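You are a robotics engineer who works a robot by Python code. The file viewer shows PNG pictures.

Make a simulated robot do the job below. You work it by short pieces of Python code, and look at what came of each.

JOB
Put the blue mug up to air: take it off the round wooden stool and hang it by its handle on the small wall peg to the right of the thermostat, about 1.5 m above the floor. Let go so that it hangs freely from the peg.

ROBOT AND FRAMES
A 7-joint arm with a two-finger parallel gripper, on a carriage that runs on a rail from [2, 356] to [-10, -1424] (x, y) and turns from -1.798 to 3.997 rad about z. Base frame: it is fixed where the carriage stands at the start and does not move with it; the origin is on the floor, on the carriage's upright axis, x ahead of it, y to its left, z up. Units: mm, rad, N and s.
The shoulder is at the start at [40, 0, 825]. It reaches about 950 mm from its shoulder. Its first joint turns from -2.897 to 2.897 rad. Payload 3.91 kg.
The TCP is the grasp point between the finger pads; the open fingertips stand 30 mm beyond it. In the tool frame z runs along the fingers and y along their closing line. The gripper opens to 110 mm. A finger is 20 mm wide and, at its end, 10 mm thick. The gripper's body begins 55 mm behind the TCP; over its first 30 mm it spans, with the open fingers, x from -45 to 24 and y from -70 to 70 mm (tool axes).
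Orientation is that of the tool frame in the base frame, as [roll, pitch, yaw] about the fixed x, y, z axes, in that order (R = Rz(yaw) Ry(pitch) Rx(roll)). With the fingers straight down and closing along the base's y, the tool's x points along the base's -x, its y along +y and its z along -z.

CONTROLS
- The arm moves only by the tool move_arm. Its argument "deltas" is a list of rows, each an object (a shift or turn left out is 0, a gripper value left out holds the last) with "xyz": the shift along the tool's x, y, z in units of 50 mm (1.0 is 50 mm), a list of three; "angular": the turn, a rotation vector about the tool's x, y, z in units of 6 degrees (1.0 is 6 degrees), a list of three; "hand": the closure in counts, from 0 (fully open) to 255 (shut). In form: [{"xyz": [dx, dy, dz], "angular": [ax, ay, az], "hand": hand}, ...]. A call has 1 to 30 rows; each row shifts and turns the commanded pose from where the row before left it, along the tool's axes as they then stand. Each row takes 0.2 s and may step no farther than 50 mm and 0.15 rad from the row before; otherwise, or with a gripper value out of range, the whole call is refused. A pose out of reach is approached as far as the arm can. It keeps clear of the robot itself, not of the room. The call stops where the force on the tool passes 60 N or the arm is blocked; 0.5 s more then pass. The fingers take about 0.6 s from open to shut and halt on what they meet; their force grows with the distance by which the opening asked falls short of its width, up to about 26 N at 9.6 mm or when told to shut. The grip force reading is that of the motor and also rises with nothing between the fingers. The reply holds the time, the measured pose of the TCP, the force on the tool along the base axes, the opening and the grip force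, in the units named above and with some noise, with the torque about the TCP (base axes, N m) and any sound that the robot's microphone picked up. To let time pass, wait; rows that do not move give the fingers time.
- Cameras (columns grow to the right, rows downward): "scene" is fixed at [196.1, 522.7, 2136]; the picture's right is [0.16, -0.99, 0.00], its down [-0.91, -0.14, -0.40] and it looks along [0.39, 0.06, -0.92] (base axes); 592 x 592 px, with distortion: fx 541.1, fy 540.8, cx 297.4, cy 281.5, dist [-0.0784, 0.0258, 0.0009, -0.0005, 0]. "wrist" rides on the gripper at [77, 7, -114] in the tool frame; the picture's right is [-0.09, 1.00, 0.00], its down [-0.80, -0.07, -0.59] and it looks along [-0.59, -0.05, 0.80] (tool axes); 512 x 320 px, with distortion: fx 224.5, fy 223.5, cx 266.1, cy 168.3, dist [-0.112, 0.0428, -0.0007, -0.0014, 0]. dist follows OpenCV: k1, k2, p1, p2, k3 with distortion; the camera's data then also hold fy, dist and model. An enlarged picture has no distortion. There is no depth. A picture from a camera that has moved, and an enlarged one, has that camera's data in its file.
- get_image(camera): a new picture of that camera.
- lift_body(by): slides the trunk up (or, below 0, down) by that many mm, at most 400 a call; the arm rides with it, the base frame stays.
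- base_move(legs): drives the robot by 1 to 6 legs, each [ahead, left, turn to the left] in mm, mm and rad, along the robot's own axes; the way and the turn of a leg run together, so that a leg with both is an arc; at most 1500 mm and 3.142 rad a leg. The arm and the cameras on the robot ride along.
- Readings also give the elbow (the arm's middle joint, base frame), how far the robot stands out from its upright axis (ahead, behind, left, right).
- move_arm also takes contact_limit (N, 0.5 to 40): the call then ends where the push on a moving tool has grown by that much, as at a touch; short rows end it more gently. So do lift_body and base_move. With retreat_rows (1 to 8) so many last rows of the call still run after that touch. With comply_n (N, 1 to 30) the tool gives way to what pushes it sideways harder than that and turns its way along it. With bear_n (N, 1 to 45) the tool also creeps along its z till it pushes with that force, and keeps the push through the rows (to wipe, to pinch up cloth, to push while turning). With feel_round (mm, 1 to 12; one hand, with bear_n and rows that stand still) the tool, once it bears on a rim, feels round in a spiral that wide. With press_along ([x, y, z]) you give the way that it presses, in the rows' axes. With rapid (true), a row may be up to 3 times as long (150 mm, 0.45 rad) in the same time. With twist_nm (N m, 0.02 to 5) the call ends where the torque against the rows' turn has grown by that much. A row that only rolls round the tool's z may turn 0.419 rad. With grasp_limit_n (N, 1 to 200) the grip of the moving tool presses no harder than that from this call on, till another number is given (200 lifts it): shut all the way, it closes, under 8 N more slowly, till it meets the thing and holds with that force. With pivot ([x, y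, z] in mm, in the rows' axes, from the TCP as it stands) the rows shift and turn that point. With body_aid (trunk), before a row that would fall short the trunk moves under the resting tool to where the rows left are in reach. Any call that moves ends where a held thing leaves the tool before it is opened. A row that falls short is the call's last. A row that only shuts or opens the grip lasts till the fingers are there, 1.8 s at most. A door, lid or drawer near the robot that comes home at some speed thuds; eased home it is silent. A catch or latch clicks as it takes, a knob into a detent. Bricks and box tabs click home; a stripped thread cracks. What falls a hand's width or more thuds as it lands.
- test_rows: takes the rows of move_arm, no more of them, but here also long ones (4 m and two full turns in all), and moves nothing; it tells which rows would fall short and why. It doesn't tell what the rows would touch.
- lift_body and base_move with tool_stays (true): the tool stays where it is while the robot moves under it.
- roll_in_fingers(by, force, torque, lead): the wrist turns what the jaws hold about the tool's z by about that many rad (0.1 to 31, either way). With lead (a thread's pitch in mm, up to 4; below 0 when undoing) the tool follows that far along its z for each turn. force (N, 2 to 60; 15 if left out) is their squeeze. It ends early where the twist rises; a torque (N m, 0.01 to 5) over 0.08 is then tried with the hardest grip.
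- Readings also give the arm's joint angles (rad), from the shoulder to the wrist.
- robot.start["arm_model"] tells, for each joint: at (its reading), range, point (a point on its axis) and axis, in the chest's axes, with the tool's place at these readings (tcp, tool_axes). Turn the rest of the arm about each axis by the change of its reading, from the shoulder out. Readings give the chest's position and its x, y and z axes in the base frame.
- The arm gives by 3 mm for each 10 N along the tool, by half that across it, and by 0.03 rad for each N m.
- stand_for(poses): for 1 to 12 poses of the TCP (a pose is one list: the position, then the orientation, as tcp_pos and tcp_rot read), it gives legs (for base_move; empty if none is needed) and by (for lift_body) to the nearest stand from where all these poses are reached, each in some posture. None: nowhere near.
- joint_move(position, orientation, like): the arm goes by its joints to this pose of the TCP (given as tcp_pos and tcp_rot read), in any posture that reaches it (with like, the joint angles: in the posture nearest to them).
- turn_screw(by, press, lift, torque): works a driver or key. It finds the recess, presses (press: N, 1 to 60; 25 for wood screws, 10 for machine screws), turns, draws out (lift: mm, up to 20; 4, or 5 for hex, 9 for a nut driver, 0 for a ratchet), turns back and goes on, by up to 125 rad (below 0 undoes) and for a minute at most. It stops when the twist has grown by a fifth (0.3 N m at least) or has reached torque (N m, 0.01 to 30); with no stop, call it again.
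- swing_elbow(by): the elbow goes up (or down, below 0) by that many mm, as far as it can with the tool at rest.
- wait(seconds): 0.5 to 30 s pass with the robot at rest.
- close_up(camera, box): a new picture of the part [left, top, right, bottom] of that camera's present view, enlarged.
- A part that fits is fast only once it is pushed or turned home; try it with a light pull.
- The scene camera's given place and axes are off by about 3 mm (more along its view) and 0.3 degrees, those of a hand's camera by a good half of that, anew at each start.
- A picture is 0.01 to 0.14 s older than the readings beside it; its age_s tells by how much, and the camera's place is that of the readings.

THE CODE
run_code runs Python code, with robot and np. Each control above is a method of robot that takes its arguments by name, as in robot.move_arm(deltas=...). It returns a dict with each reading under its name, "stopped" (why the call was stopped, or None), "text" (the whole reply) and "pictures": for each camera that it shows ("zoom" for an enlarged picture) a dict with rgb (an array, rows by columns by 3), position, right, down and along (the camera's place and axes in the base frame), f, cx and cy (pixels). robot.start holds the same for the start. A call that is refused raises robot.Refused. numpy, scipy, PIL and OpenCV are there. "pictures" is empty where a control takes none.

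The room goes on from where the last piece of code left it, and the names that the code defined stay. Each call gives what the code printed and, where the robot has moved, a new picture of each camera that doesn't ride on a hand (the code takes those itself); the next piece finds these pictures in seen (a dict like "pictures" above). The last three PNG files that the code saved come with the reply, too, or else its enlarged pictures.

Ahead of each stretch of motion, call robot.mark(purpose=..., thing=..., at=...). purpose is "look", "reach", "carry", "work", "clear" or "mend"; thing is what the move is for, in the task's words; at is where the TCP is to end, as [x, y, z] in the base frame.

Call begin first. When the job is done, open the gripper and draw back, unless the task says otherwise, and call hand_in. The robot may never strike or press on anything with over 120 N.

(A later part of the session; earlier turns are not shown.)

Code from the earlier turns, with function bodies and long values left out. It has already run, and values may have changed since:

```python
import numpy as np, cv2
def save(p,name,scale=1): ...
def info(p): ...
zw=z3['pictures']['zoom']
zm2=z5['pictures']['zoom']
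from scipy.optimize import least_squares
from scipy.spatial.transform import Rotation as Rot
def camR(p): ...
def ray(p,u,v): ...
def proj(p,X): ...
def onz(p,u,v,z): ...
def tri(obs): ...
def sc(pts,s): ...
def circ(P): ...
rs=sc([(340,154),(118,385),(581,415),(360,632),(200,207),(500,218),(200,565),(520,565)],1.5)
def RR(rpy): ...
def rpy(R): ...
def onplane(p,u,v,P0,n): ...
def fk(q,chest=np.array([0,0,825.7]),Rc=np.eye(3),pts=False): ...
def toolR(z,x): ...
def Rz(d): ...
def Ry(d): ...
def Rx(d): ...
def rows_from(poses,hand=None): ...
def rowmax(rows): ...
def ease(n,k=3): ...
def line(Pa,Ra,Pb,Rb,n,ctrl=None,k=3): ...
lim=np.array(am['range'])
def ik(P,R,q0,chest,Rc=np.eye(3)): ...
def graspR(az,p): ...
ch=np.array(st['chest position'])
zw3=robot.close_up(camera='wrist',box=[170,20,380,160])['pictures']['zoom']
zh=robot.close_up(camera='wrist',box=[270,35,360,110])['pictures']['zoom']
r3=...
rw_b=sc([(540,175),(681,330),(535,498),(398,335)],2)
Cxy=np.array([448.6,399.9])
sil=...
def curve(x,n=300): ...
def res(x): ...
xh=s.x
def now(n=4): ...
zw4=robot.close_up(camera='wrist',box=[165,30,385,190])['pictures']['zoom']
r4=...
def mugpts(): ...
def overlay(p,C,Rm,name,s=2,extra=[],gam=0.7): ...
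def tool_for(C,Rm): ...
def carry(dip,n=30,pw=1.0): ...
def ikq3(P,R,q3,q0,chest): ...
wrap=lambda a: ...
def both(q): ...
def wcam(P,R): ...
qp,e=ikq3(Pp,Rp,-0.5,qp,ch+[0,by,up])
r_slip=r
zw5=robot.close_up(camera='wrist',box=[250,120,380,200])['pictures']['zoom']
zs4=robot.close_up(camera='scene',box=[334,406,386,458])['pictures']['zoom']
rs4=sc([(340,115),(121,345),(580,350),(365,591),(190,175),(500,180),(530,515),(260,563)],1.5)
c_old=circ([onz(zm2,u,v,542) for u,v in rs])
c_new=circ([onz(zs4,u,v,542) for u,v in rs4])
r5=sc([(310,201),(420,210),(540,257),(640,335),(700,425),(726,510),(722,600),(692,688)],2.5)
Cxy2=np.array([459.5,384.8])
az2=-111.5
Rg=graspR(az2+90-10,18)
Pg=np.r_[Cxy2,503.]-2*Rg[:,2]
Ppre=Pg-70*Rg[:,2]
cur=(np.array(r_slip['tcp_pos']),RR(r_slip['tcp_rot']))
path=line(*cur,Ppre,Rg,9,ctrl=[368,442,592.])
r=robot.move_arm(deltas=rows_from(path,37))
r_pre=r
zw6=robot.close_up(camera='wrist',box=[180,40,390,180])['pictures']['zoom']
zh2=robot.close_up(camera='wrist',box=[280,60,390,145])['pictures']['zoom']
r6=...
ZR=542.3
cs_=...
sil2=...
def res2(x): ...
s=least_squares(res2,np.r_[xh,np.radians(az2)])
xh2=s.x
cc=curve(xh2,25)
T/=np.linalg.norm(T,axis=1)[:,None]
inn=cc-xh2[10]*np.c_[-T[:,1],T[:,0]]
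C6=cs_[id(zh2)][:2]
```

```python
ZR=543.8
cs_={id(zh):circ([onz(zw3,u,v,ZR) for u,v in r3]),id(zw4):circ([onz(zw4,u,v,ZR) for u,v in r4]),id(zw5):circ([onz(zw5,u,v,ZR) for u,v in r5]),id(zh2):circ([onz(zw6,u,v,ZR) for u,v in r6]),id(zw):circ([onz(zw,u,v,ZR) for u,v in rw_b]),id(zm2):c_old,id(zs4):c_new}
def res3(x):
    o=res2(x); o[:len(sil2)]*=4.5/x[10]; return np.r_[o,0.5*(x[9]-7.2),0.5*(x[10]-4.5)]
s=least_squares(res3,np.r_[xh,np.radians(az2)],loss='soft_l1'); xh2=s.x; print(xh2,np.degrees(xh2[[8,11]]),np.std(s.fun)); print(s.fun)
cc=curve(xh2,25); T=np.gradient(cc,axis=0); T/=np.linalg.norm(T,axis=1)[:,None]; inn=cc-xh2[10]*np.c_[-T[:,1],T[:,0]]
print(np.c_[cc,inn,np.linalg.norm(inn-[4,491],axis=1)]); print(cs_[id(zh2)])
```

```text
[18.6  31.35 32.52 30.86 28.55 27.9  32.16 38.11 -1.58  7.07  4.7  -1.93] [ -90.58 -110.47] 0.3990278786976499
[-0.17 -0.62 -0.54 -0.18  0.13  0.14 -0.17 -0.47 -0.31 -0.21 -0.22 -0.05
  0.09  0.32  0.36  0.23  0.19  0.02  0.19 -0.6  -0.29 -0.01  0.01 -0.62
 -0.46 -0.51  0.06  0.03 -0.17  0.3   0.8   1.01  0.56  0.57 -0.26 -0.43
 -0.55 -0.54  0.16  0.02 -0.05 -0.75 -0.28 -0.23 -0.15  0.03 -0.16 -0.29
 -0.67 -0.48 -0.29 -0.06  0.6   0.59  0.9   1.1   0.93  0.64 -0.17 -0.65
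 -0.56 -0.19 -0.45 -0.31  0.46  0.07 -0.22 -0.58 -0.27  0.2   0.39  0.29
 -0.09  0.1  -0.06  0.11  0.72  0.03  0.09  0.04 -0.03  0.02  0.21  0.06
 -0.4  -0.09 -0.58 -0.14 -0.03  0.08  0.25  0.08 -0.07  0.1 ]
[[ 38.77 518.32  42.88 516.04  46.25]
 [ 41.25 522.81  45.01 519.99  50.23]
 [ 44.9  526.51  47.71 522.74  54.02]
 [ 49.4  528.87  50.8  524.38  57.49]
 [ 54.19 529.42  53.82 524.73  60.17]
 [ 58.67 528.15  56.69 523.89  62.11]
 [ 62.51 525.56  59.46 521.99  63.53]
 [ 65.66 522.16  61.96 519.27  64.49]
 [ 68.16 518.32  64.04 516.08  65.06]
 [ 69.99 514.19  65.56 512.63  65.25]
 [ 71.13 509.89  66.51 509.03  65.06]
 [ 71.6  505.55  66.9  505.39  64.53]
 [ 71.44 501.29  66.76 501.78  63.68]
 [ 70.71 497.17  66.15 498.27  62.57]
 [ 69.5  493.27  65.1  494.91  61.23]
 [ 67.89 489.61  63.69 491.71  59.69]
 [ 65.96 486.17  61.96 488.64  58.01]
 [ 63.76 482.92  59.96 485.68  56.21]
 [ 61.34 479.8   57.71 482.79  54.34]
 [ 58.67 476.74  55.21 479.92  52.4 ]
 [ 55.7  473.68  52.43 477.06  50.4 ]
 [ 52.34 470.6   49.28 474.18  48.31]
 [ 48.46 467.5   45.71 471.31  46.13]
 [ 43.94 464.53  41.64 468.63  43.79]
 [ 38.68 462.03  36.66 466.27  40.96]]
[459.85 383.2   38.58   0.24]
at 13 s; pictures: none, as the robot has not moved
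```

```python
Cxy2=np.array([460.0,383.3]); az2=-110.5
hc=curve(xh2,60)-[0,492]
Rg=graspR(-31,18); Pg=np.r_[Cxy2,505.]-1.5*Rg[:,2]
cur=(np.array(r_pre['tcp_pos']),RR(r_pre['tcp_rot']))
path=line(*cur,Pg,Rg,8,ctrl=Pg-42*Rg[:,2])
r=robot.move_arm(deltas=rows_from(path)); print(Pg,r['text']); r_open=r
zw7=robot.close_up(camera='wrist',box=[150,50,400,220])['pictures']['zoom']; overlay(zw7,np.r_[Cxy2,492],Rz(az2),'o.png',2.5)
zs5=robot.close_up(camera='scene',box=[315,400,390,475])['pictures']['zoom']; save(zs5,'zs.png',1.5)
```

```text
[458.78 384.03 505.46] time_s: 14.4
tcp_pos: [458.1, 383.2, 505.5]
tcp_rot: [3.136, -1.26, -0.544]
ft_force: [-0.1, 0.1, -0.4]
ft_torque: [-0.02, 0.0, 0.01]
finger_gap: 94.2
finger_force: 0.0
joint angles: [-0.988, 1.573, 0.161, 1.206, -1.55, 1.417, -0.374]
elbow: [244.0, 317.8, 887.1]
joints allow a turn about the tool's z of: [3.316, -2.618]
trunk travel left (down, up): [-371.0, 219.0]
robot x, y, heading: [1.0, 0.5, 0.005]
stands out: [514.0, 209.0, 567.0, 1635.0]
chest position: [0.1, 0.8, 925.4]
chest axes: [[1.0, 0.0, 0.0], [0.0, 1.0, 0.0], [0.0, 0.0, 1.0]]
at 14 s; pictures: scene, o.png, zs.png
```

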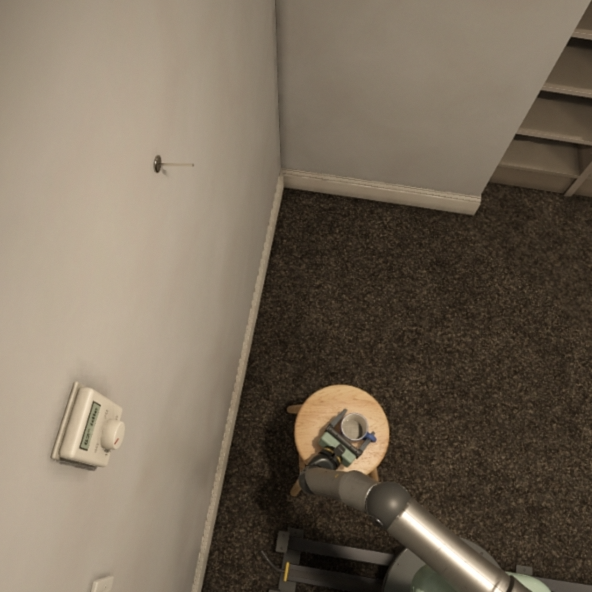

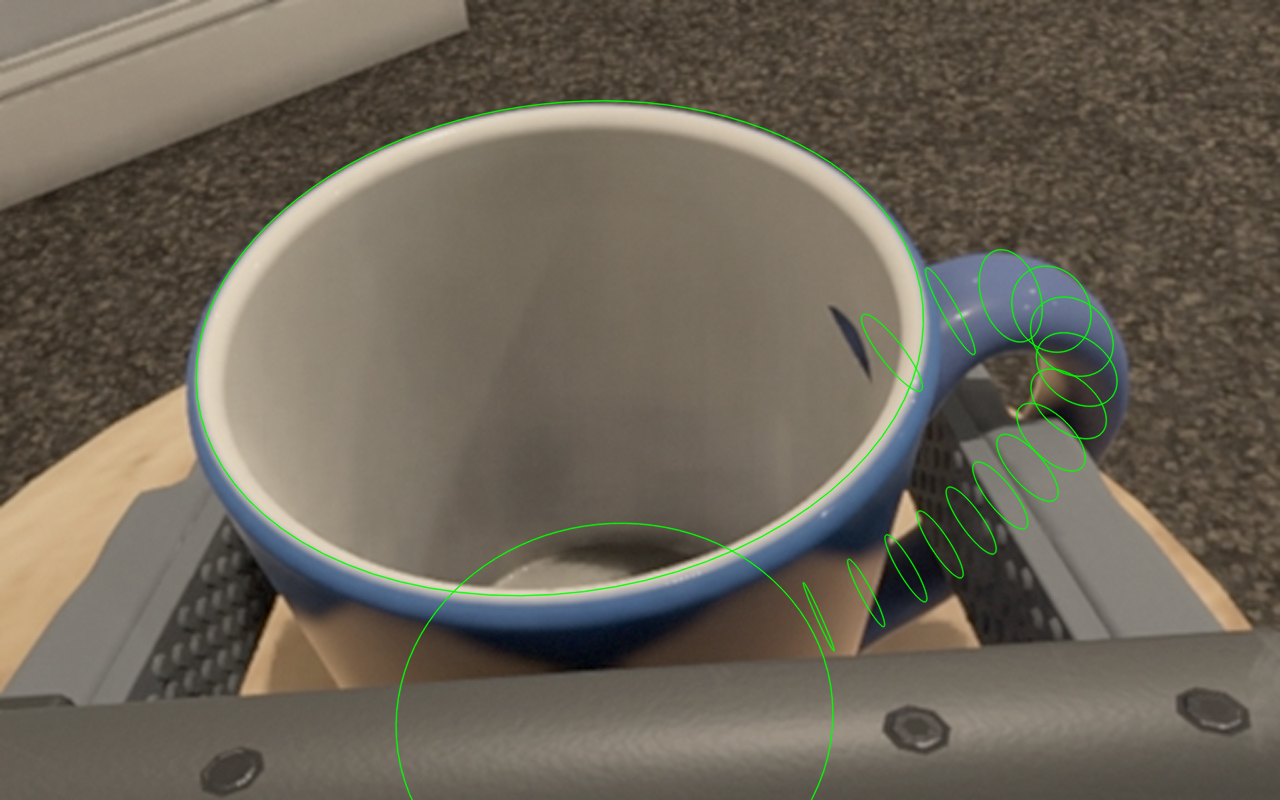

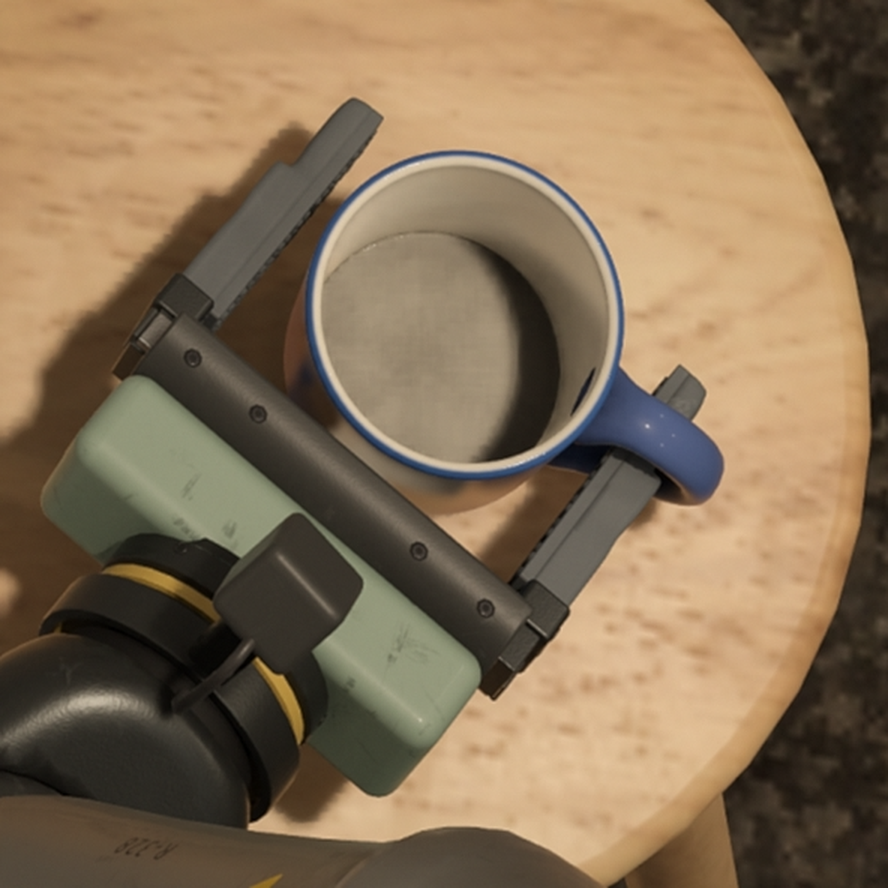

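```python
r=robot.move_arm(deltas=[{'hand':255}]); print(r['text']); r_grip=r
BOX=[150,50,400,220]
zw8=robot.close_up(camera='wrist',box=BOX)['pictures']['zoom']; save(zw8,'a.png',2.5)
Pgr,Rgr=np.array(r['tcp_pos']),RR(r['tcp_rot'])
robot.mark(purpose='carry',thing='blue mug',at=[float(x) for x in Pgr+[0,0,15]])
r=robot.move_arm(deltas=rows_from(line(Pgr,Rgr,Pgr+[0,0,15],Rgr,4))+[{},{},{}]); print(r['text']); r_l=r
zw9=robot.close_up(camera='wrist',box=BOX)['pictures']['zoom']; save(zw9,'b.png',2.5)
zs6=robot.close_up(camera='scene',box=[315,400,390,475])['pictures']['zoom']; save(zs6,'zs.png',1.5)
```

```text
time_s: 15.4
tcp_pos: [458.3, 383.5, 505.7]
tcp_rot: [3.129, -1.26, -0.534]
ft_force: [-0.3, 0.7, -0.1]
mean force: [0.23, 0.41, 0.61]
ft_torque: [-0.05, 0.02, -0.01]
finger_gap: 77.0
finger_force: 26.3
joint angles: [-0.988, 1.573, 0.161, 1.206, -1.55, 1.419, -0.379]
elbow: [244.0, 317.8, 887.1]
joints allow a turn about the tool's z of: [3.316, -2.618]
trunk travel left (down, up): [-371.0, 219.0]
robot x, y, heading: [1.1, 0.5, 0.005]
stands out: [510.0, 209.0, 567.0, 1635.0]
chest position: [0.1, 0.8, 925.4]
chest axes: [[1.0, 0.0, 0.0], [0.0, 1.0, 0.0], [0.0, 0.0, 1.0]]
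time_s: 16.9
tcp_pos: [457.4, 383.3, 520.2]
tcp_rot: [3.134, -1.261, -0.54]
ft_force: [-0.1, 0.0, -2.5]
mean force: [-0.19, -0.08, -2.92]
ft_torque: [0.01, -0.01, -0.01]
finger_gap: 77.0
finger_force: 26.9
joint angles: [-0.986, 1.531, 0.159, 1.253, -1.545, 1.419, -0.37]
elbow: [245.5, 320.6, 901.2]
joints allow a turn about the tool's z of: [3.316, -2.618]
trunk travel left (down, up): [-371.0, 219.0]
robot x, y, heading: [1.1, 0.5, 0.005]
stands out: [509.0, 209.0, 567.0, 1635.0]
chest position: [0.1, 0.9, 925.4]
chest axes: [[1.0, 0.0, -0.0001], [0.0, 1.0, -0.0001], [0.0001, 0.0001, 1.0]]
at 17 s; pictures: scene, a.png, b.png, zs.png
```

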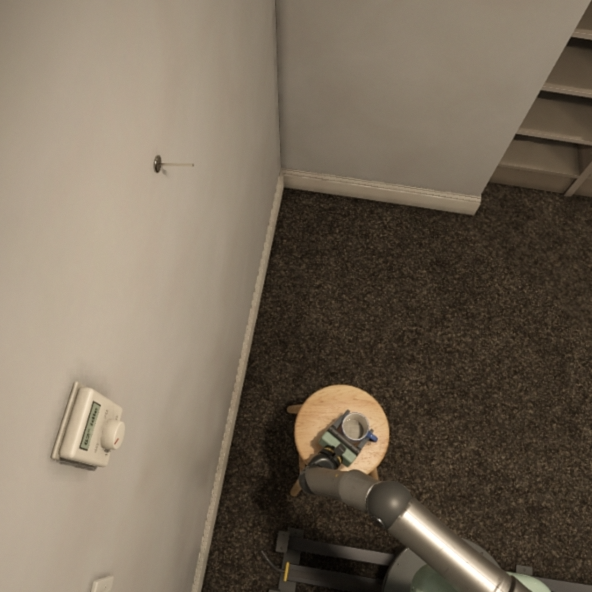

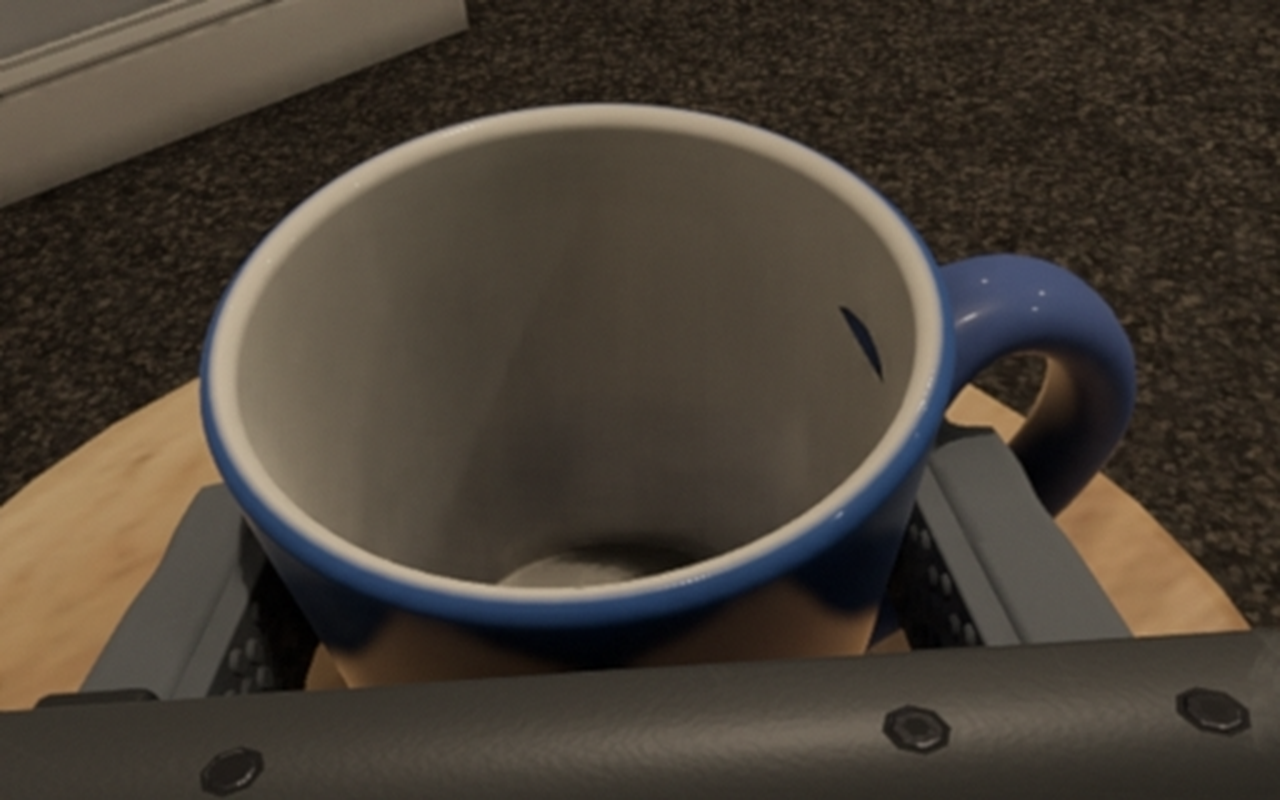

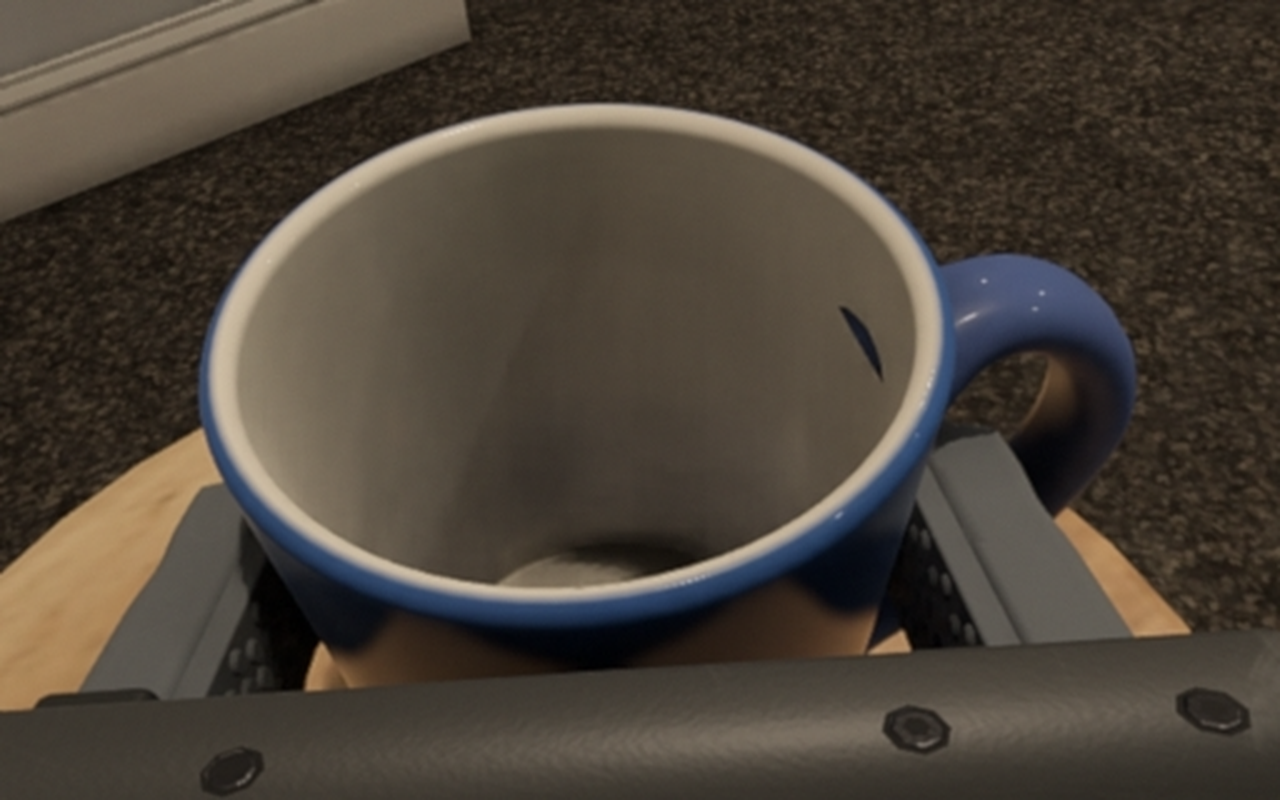

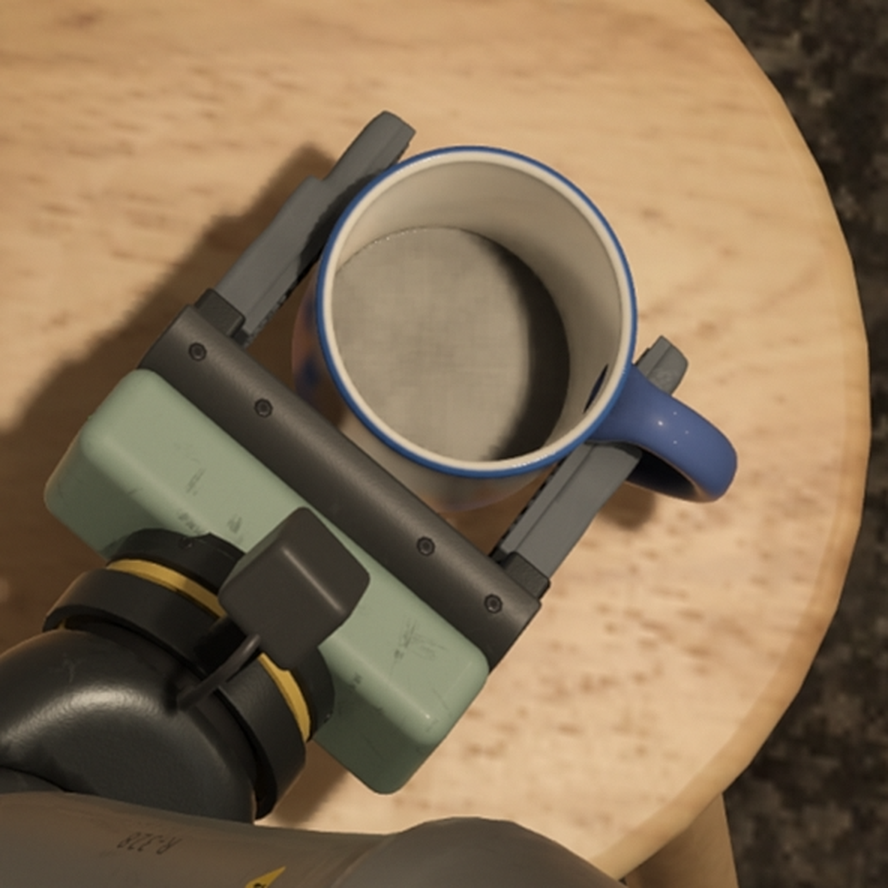

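```python
r8=sc([(210,380),(230,285),(310,195),(450,125),(600,103),(750,130),(870,200),(940,320),(915,430),(830,515),(690,581),(550,601),(420,587),(310,543),(238,465)],2.5)
c8=circ([onz(zw8,u,v,ZR) for u,v in r8]); print(c8)
Cg=np.r_[c8[:2],492.]; Rm0=Rz(az2)
t_m=Rgr.T@(Cg-Pgr); R_m=Rgr.T@Rm0; print(t_m,R_m)
TH=70
Pp,Rp=tool_for(np.array([648,650,1380.]),Ry(-TH))
robot.mark(purpose='carry',thing='blue mug',at=[float(x) for x in Pp])
r=robot.lift_body(by=75,contact_limit=15); print(r['text']); r_l=r
zw10=robot.close_up(camera='wrist',box=BOX)['pictures']['zoom']
def mug_of(r):
    P,R=np.array(r['tcp_pos']),RR(r['tcp_rot']); return P+R@t_m,R@R_m
overlay(zw10,*mug_of(r),'o.png',2.5)
chn=np.array(r['chest position']); qn=np.array(r['joint angles']); by=335
for q3 in (0,-0.3,-0.5):
    qp,e=ikq3(Pp,Rp,q3,qp,chn+[0,by,0]); print(qp,e,ikq3(*tool_for(np.array([660,770,1390.]),Ry(-TH)),q3,qp,chn+[0,by,0]))
qp,e=ikq3(Pp,Rp,-0.3,qp,chn+[0,by,0])
for s_ in np.linspace(0,1,11):
    P,R,o=fk(qn+(qp-qn)*s_,chn,pts=True); print(P,R[:,2],(R@R_m)[:,2],o[3],o[5])
```

```text
[459.17 384.36  38.57   0.62]
[-12.95  -1.24   4.47] [[ 0.05  0.3   0.95]
 [ 0.98 -0.19  0.  ]
 [ 0.18  0.94 -0.31]]
time_s: 22.1
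tcp_pos: [456.9, 384.1, 595.1]
tcp_rot: [3.134, -1.261, -0.54]
ft_force: [0.9, 0.8, -2.6]
ft_torque: [-0.02, 0.02, -0.02]
finger_gap: 77.0
finger_force: 25.9
joint angles: [-0.981, 1.536, 0.168, 1.25, -1.553, 1.424, -0.368]
elbow: [246.8, 319.6, 979.4]
trunk travel left (down, up): [-446.0, 144.0]
robot x, y, heading: [1.0, 0.5, 0.005]
stands out: [510.0, 209.0, 567.0, 1635.0]
chest position: [0.9, 0.2, 1001.6]
chest axes: [[1.0, 0.0, -0.0001], [0.0, 1.0, -0.0001], [0.0001, 0.0001, 1.0]]
[-0.23  0.38  0.    1.2  -1.48 -0.99 -2.82] 1.0120528480334838e-14 (array([-0.43,  0.56,  0.  ,  0.89, -1.6 , -0.79, -2.65]), np.float64(1.068219750631937e-09))
[-0.43  0.39 -0.3   1.2  -1.38 -1.07 -2.8 ] 8.800890002577297e-12 (array([-0.57,  0.57, -0.3 ,  0.89, -1.43, -0.87, -2.65]), np.float64(9.767504130245457e-10))
[-0.56  0.42 -0.5   1.2  -1.3  -1.12 -2.79] 1.4350930063258806e-14 (array([-0.67,  0.6 , -0.5 ,  0.89, -1.32, -0.93, -2.63]), np.float64(1.0179420393182097e-09))
[457.76 383.03 595.1 ] [ 0.81 -0.5  -0.31] [-0. -0.  1.] [247.65 320.36 977.56] [291.11 484.57 657.9 ]
[516.31 409.3  624.99] [ 0.79 -0.39 -0.47] [ 0.18 -0.01  0.98] [ 266.56  307.66 1020.89] [353.6  489.67 720.34]
[572.38 433.85 669.3 ] [ 0.78 -0.24 -0.58] [0.31 0.01 0.95] [ 281.53  290.07 1064.07] [412.56 483.61 787.64]
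[624.13 453.81 728.9 ] [ 0.77 -0.06 -0.63] [0.37 0.06 0.93] [ 291.88  268.21 1106.51] [466.13 466.59 858.89]
[668.98 466.31 803.38] [ 0.76  0.13 -0.63] [0.35 0.13 0.93] [ 297.1   242.79 1147.68] [512.53 439.15 933.04]
[703.84 468.95 890.95] [ 0.75  0.33 -0.58] [0.23 0.2  0.95] [ 296.77  214.65 1187.  ] [ 550.11  402.16 1008.98]
[725.51 460.11 988.51] [ 0.72  0.5  -0.47] [0.04 0.25 0.97] [ 290.63  184.64 1223.96] [ 577.41  356.77 1085.52]
[ 731.09  439.22 1091.86] [ 0.67  0.66 -0.34] [-0.22  0.25  0.94] [ 278.58  153.71 1258.06] [ 593.2   304.41 1161.42]
[ 718.41  406.82 1196.02] [ 0.59  0.78 -0.19] [-0.5   0.2   0.84] [ 260.7   122.78 1288.81] [ 596.59  246.72 1235.4 ]
[ 686.44  364.47 1295.69] [ 0.49  0.87 -0.05] [-0.76  0.11  0.64] [ 237.19   92.77 1315.81] [ 586.96  185.53 1306.21]
[ 635.51  314.49 1385.73] [0.35 0.94 0.06] [-0.94  0.    0.34] [ 208.45   64.58 1338.66] [ 564.12  122.77 1372.58]
at 22 s; pictures: scene, o.png
```

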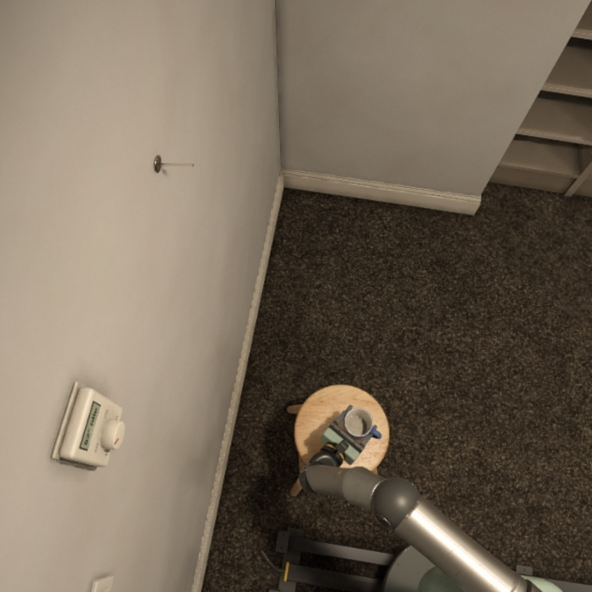

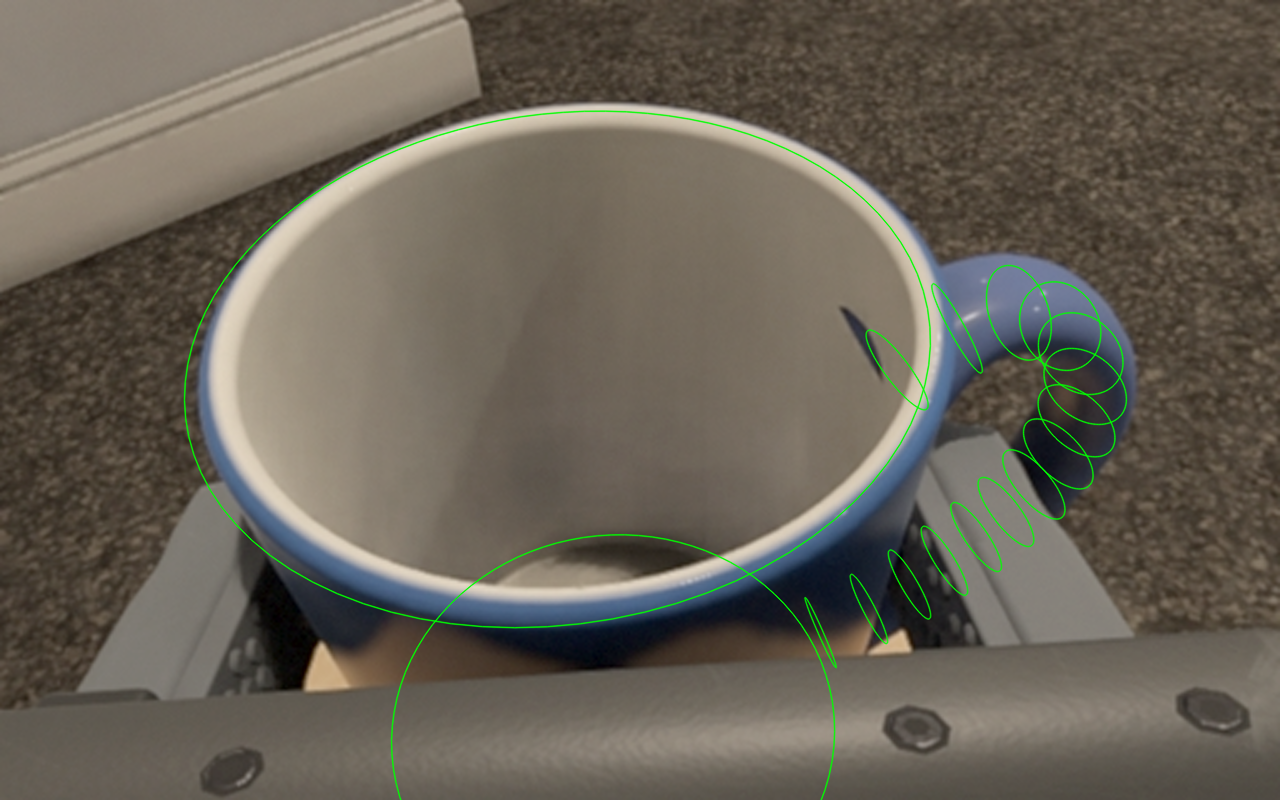

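```python
Pe=Pp-[0.7,by,0]
r=robot.joint_move(position=[float(x) for x in Pe],orientation=[float(x) for x in rpy(Rp)],like=[float(x) for x in qp]); print(r['text']); r_j=r
zw11=robot.close_up(camera='wrist',box=BOX)['pictures']['zoom']; save(zw11,'a.png',2.5)
```

```text
Traceback (most recent call last):
  File "code26", line 3, in <module>
    r=robot.joint_move(position=[float(x) for x in Pe],orientation=[float(x) for x in rpy(Rp)],like=[float(x) for x in qp]); print(r['text']); r_j=r
Refused: it found no way there; nothing moved
at 22 s; pictures: scene
```

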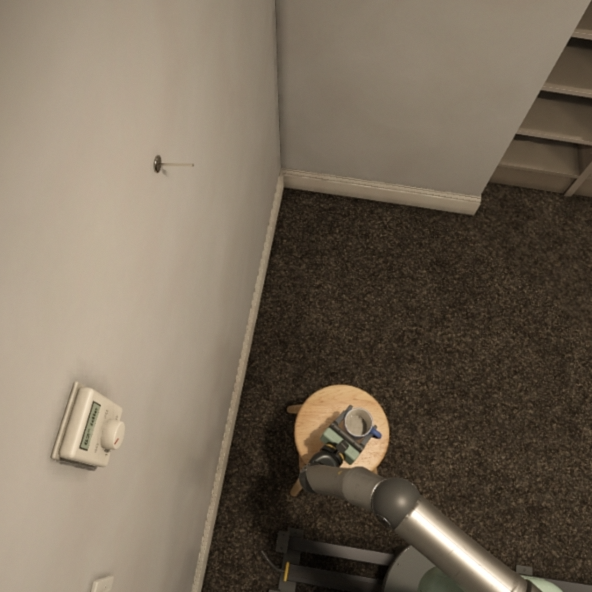

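```python
def dev(qa,qb):
    Ps=np.array([fk(qa+(qb-qa)*s_,chn)[0] for s_ in np.linspace(0,1,41)]); d=Ps[-1]-Ps[0]; d/=np.linalg.norm(d)
    return np.linalg.norm(np.cross(Ps-Ps[0],d),axis=1).max()
print(dev(qn,qp))
for C,th,b in [([648,650,1380],70,335),([648,650,1380],70,300),([660,660,1360],70,300),([660,640,1300],60,335),([670,630,1250],45,335)]:
    for q3 in (0.1,-0.3,-0.6):
        P,R=tool_for(np.array(C,float),Ry(-th)); q,e=ikq3(P,R,q3,qp,chn+[0,b,0]); print(C,th,b,q,round(dev(qn,q)))
```

```text
211.55485601038833
[648, 650, 1380] 70 335 [-0.16  0.38  0.1   1.2  -1.52 -0.96 -2.82] 211
[648, 650, 1380] 70 335 [-0.43  0.39 -0.3   1.2  -1.38 -1.07 -2.8 ] 212
[648, 650, 1380] 70 335 [-0.62  0.43 -0.6   1.2  -1.27 -1.15 -2.78] 212
[648, 650, 1380] 70 300 [-0.23  0.41  0.1   1.16 -1.53 -0.9  -2.81] 206
[648, 650, 1380] 70 300 [-0.48  0.42 -0.3   1.16 -1.38 -1.   -2.79] 207
[648, 650, 1380] 70 300 [-0.67  0.46 -0.6   1.16 -1.26 -1.09 -2.76] 208
[660, 660, 1360] 70 300 [-0.24  0.45  0.1   1.15 -1.5  -0.89 -2.85] 199
[660, 660, 1360] 70 300 [-0.49  0.46 -0.3   1.15 -1.34 -1.   -2.83] 200
[660, 660, 1360] 70 300 [-0.67  0.5  -0.6   1.15 -1.22 -1.09 -2.8 ] 201
[660, 640, 1300] 60 335 [-0.14  0.41  0.1   1.34 -1.49 -0.98 -2.81] 188
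[660, 640, 1300] 60 335 [-0.41  0.42 -0.3   1.34 -1.35 -1.1  -2.79] 188
[660, 640, 1300] 60 335 [-0.61  0.46 -0.6   1.34 -1.25 -1.19 -2.76] 189
[670, 630, 1250] 45 335 [-0.12  0.46  0.1   1.35 -1.57 -1.   -2.57] 181
[670, 630, 1250] 45 335 [-0.39  0.47 -0.3   1.35 -1.42 -1.12 -2.56] 182
[670, 630, 1250] 45 335 [-0.58  0.51 -0.6   1.35 -1.31 -1.23 -2.54] 182
at 22 s; pictures: none, as the robot has not moved
```

```python
Pi,Ri=tool_for(np.array([652,630,1290.]),Ry(-58)); qi,e=ikq3(Pi,Ri,-0.3,qp,chn+[0,by,0]); print(qi,dev(qn,qi))
Pe=Pi-[0.7,by,0]
r=robot.joint_move(position=[float(x) for x in Pe],orientation=[float(x) for x in rpy(Ri)],like=[float(x) for x in qi]); print(r['text']); r_j=r
zw11=robot.close_up(camera='wrist',box=BOX)['pictures']['zoom']; save(zw11,'a.png',2.5)
w6=robot.get_image(camera='wrist')['pictures']['wrist']; save(w6,'w.png',2)
```

```text
[-0.41  0.4  -0.3   1.4  -1.36 -1.11 -2.79] 185.18765034678472
Traceback (most recent call last):
  File "code28", line 4, in <module>
    r=robot.joint_move(position=[float(x) for x in Pe],orientation=[float(x) for x in rpy(Ri)],like=[float(x) for x in qi]); print(r['text']); r_j=r
Refused: it found no way there; nothing moved
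at 22 s; pictures: scene
```

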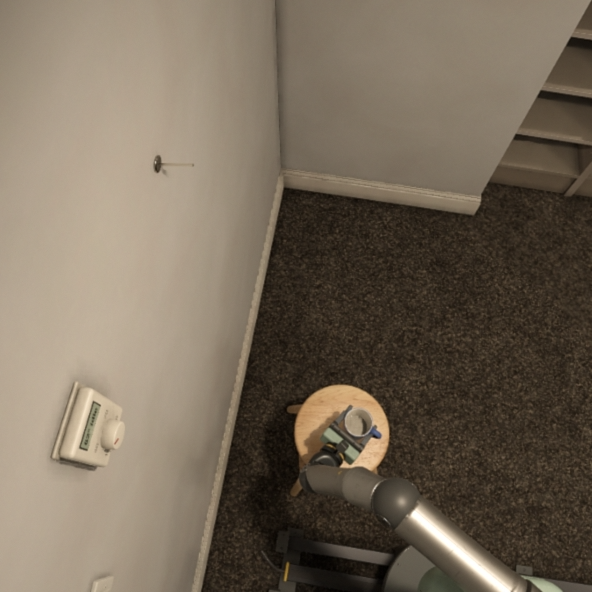

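```python
def jpath(qa,qb,n,chest):
    S=np.linspace(0,1,201); F=[fk(qa+(qb-qa)*s_,chest) for s_ in S]
    d=[max(np.linalg.norm(b[0]-a[0])/50,Rot.from_matrix(a[1].T@b[1]).magnitude()/0.15) for a,b in zip(F[:-1],F[1:])]
    L=np.r_[0,np.cumsum(d)]; ss_=np.interp(ease(n)*L[-1],L,S)
    return [fk(qa+(qb-qa)*s_,chest) for s_ in ss_]
def jac(q,chest):
    P,R=fk(q,chest); J=np.zeros((6,7))
    for i in range(7):
        dq=q.copy(); dq[i]+=1e-5; p,r_=fk(dq,chest); J[:3,i]=(p-P)/1e-5/1000; J[3:,i]=Rot.from_matrix(r_@R.T).as_rotvec()/1e-5
    return P,R,J
def simik(pth,q,chest,lam=0.01,sub=4):
    out=[]
    for (Pa,Ra),(Pb,Rb) in zip(pth[:-1],pth[1:]):
        for Pt,Rt in line(Pa,Ra,Pb,Rb,sub,k=0)[1:]:
            for _ in range(3):
                P,R,J=jac(q,chest); e=np.r_[(Pt-P)/1000,Rot.from_matrix(Rt@R.T).as_rotvec()]
                q=np.clip(q+J.T@np.linalg.solve(J@J.T+lam**2*np.eye(6),e),lim[:,0],lim[:,1])
        out.append(q.copy())
    return np.array(out)
for q3 in (0.3,0.0,-0.3):
    qt,e=ikq3(Pp,Rp,q3,qp,chn+[0,by,0]); pth=jpath(qn,qt,29,chn); rows=rows_from(pth); print(q3,qt,rowmax(rows))
    print(simik(pth,qn.copy(),chn)[[5,10,13,16,19,24,28]])
    print(robot.test_rows(deltas=rows)['text'])
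    for a in (-0.6,-2.0,3.0,5.0):
        print('  roll',a,robot.test_rows(deltas=rows+[{'angular':[0,0,a/np.radians(6)]}])['text'])
```

```text
0.3 [-0.03  0.39  0.3   1.2  -1.6  -0.91 -2.82] (np.float64(39.20130249997156), np.float64(0.11762665619331397))
[[-0.72  1.29  0.28  1.24 -1.63  0.95 -0.92]
 [-0.48  1.05  0.38  1.23 -1.67  0.48 -1.46]
 [-0.36  0.93  0.42  1.22 -1.67  0.21 -1.76]
 [-0.29  0.79  0.35  1.22 -1.66 -0.08 -1.98]
 [-0.16  0.68  0.43  1.21 -1.69 -0.3  -2.24]
 [ 0.04  0.51  0.52  1.21 -1.7  -0.66 -2.63]
 [ 0.13  0.42  0.55  1.2  -1.7  -0.83 -2.81]]
every row is in reach
  roll -0.6 every row is in reach
  roll -2.0 would fall short: row 30 (row 30: joint 5, 7 at its end (1 is at the shoulder); short by 2.0 mm and 1.239 rad; another posture of the arm reaches the last pose; with body_aid the robot looks for a place from which the rows are in reach)
  roll 3.0 every row is in reach
  roll 5.0 every row is in reach
0.0 [-0.23  0.38  0.    1.2  -1.48 -0.99 -2.82] (np.float64(38.27565584804595), np.float64(0.11484557662403046))
[[-0.74  1.29  0.26  1.24 -1.64  0.96 -0.92]
 [-0.51  1.05  0.35  1.23 -1.69  0.49 -1.46]
 [-0.39  0.93  0.39  1.22 -1.69  0.23 -1.76]
 [-0.35  0.78  0.29  1.22 -1.65 -0.08 -1.99]
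 [-0.22  0.67  0.37  1.21 -1.68 -0.3  -2.24]
 [-0.02  0.5   0.44  1.21 -1.68 -0.67 -2.63]
 [ 0.08  0.41  0.47  1.2  -1.67 -0.86 -2.81]]
every row is in reach
  roll -0.6 every row is in reach
  roll -2.0 would fall short: row 30 (row 30: joint 5, 7 at its end (1 is at the shoulder); short by 2.0 mm and 1.239 rad; another posture of the arm reaches the last pose; with body_aid the robot looks for a place from which the rows are in reach)
  roll 3.0 every row is in reach
  roll 5.0 every row is in reach
-0.3 [-0.43  0.39 -0.3   1.2  -1.38 -1.07 -2.8 ] (np.float64(37.54346381173232), np.float64(0.11264726693282706))
[[-0.75  1.3   0.24  1.24 -1.66  0.97 -0.92]
 [-0.54  1.06  0.32  1.23 -1.72  0.51 -1.45]
 [-0.43  0.93  0.35  1.22 -1.72  0.25 -1.75]
 [-0.35  0.79  0.33  1.22 -1.74 -0.03 -1.96]
 [-0.18  0.69  0.47  1.21 -1.8  -0.24 -2.21]
 [ 0.07  0.52  0.61  1.21 -1.79 -0.61 -2.61]
 [ 0.19  0.44  0.66  1.2  -1.76 -0.8  -2.8 ]]
every row is in reach
  roll -0.6 every row is in reach
  roll -2.0 would fall short: row 30 (row 30: joint 5, 7 at its end (1 is at the shoulder); short by 2.0 mm and 1.239 rad; another posture of the arm reaches the last pose; with body_aid the robot looks for a place from which the rows are in reach)
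  roll 3.0 every row is in reach
  roll 5.0 every row is in reach
at 22 s; pictures: scene
```

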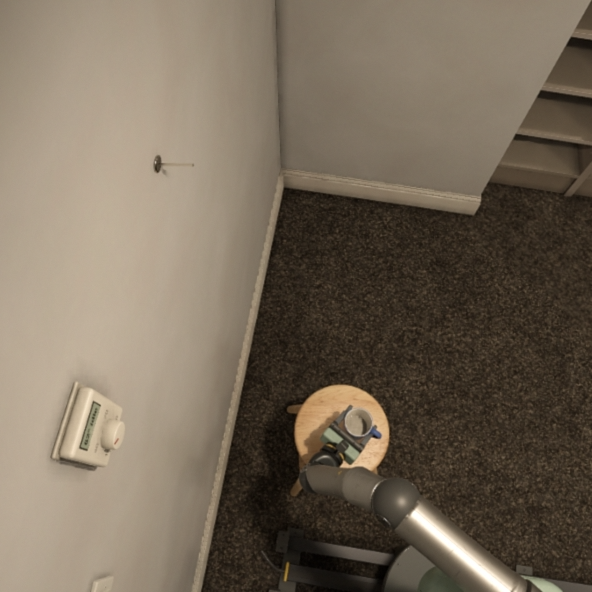

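```python
qt,e=ikq3(Pp,Rp,0.1,qp,chn+[0,by,0]); pth=jpath(qn,qt,30,chn); rows=rows_from(pth)
robot.mark(purpose='carry',thing='blue mug',at=[float(x) for x in Pp])
r=robot.move_arm(deltas=rows); print(r['text']); r_j=r
zw11=robot.close_up(camera='wrist',box=BOX)['pictures']['zoom']; save(zw11,'a.png',2.5)
w6=robot.get_image(camera='wrist')['pictures']['wrist']; save(w6,'w.png',2)
print(mug_of(r))
```

```text
time_s: 28.4
tcp_pos: [634.1, 314.8, 1387.0]
tcp_rot: [1.502, -0.385, 2.813]
ft_force: [0.1, 0.5, -3.1]
ft_torque: [0.03, 0.0, 0.0]
finger_gap: 77.0
finger_force: 26.3
joint angles: [0.04, 0.403, 0.408, 1.199, -1.642, -0.88, -2.812]
elbow: [220.4, 7.1, 1340.0]
joints allow a turn about the tool's z of: [5.76, -0.175]
trunk travel left (down, up): [-446.0, 144.0]
robot x, y, heading: [1.0, 0.5, 0.005]
stands out: [669.0, 209.0, 567.0, 1635.0]
chest position: [1.0, 0.2, 1001.8]
chest axes: [[1.0, 0.0, -0.0002], [0.0, 1.0, -0.0001], [0.0002, 0.0001, 1.0]]
(array([ 646.6 ,  315.34, 1381.28]), array([[ 0.34, -0.  , -0.94],
       [ 0.  ,  1.  , -0.  ],
       [ 0.94, -0.  ,  0.34]]))
at 28 s; pictures: scene, a.png, w.png
```

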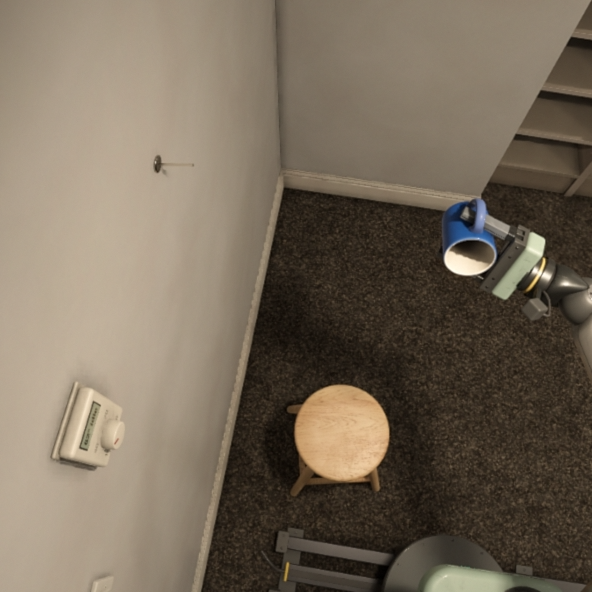

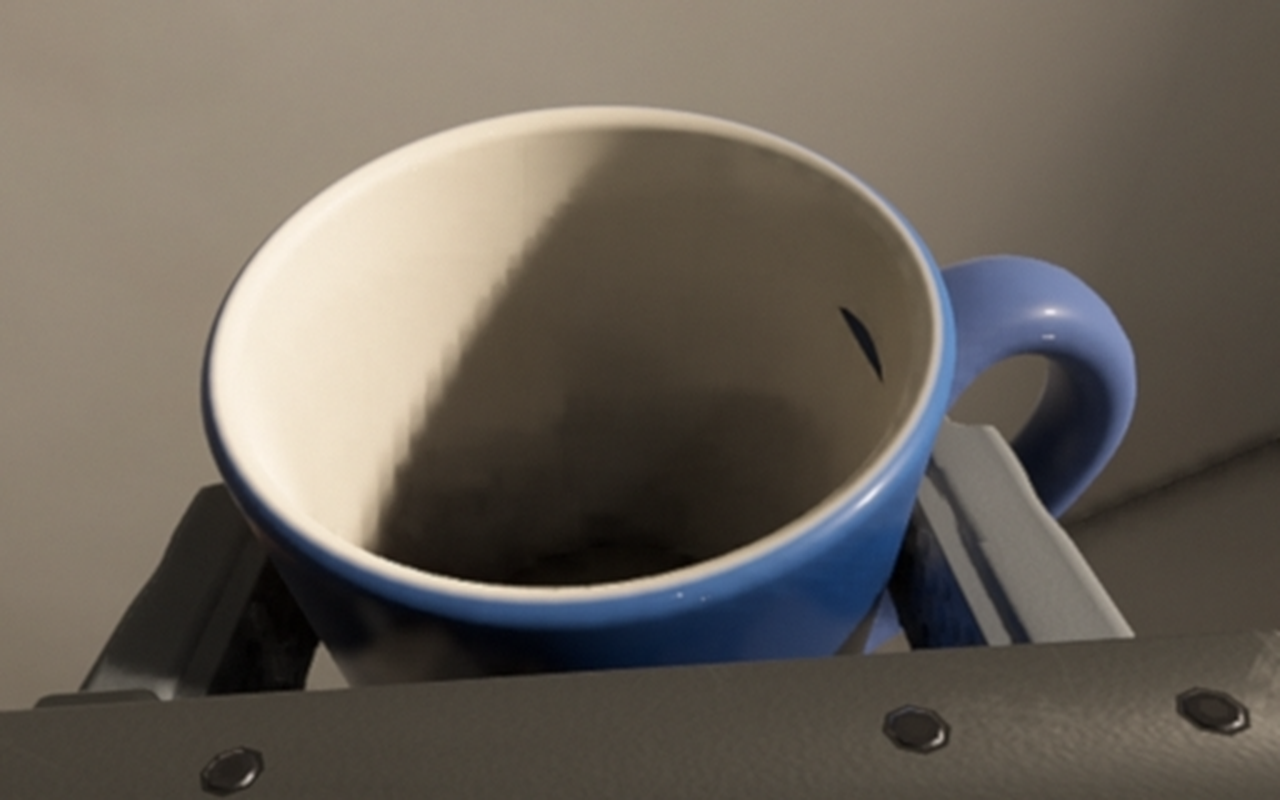

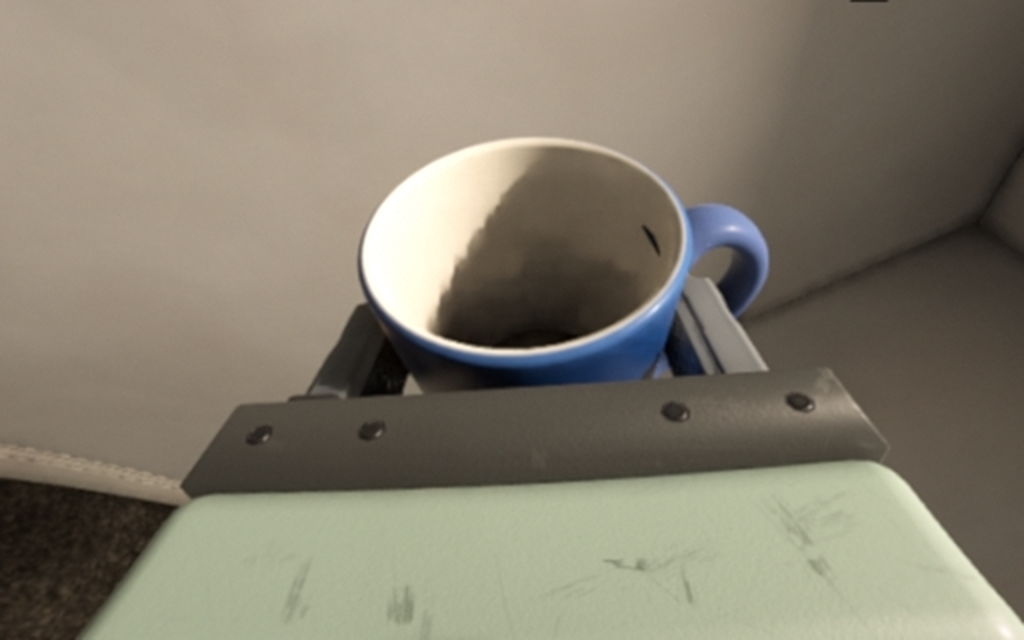

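```python
zsA=robot.close_up(camera='scene',box=[430,185,530,285])['pictures']['zoom']
r=robot.base_move(legs=[[2.3,335,0]]); print(r['text']); r_b=r
print(mug_of(r))
w7=robot.get_image(camera='wrist')['pictures']['wrist']; save(w7,'w.png',2)
zsB=robot.close_up(camera='scene',box=[140,120,300,280])['pictures']['zoom']; save(zsB,'zs.png',2)
```

```text
time_s: 30.8
tcp_pos: [633.8, 651.8, 1386.2]
tcp_rot: [1.501, -0.385, 2.819]
ft_force: [-0.2, 0.0, -2.8]
ft_torque: [0.01, 0.01, -0.03]
finger_gap: 77.0
finger_force: 26.1
joint angles: [0.04, 0.401, 0.41, 1.203, -1.642, -0.878, -2.812]
elbow: [222.8, 342.7, 1339.5]
trunk travel left (down, up): [-446.0, 144.0]
robot x, y, heading: [-0.7, 335.8, 0.004]
stands out: [668.0, 209.0, 354.0, 1970.0]
chest position: [2.9, 335.5, 1001.1]
chest axes: [[1.0, 0.0047, -0.0002], [-0.0047, 1.0, -0.0001], [0.0002, 0.0001, 1.0]]
(array([ 646.29,  652.42, 1380.48]), array([[ 0.34, -0.01, -0.94],
       [ 0.  ,  1.  , -0.01],
       [ 0.94,  0.  ,  0.34]]))
at 31 s; pictures: scene, w.png, zs.png
```

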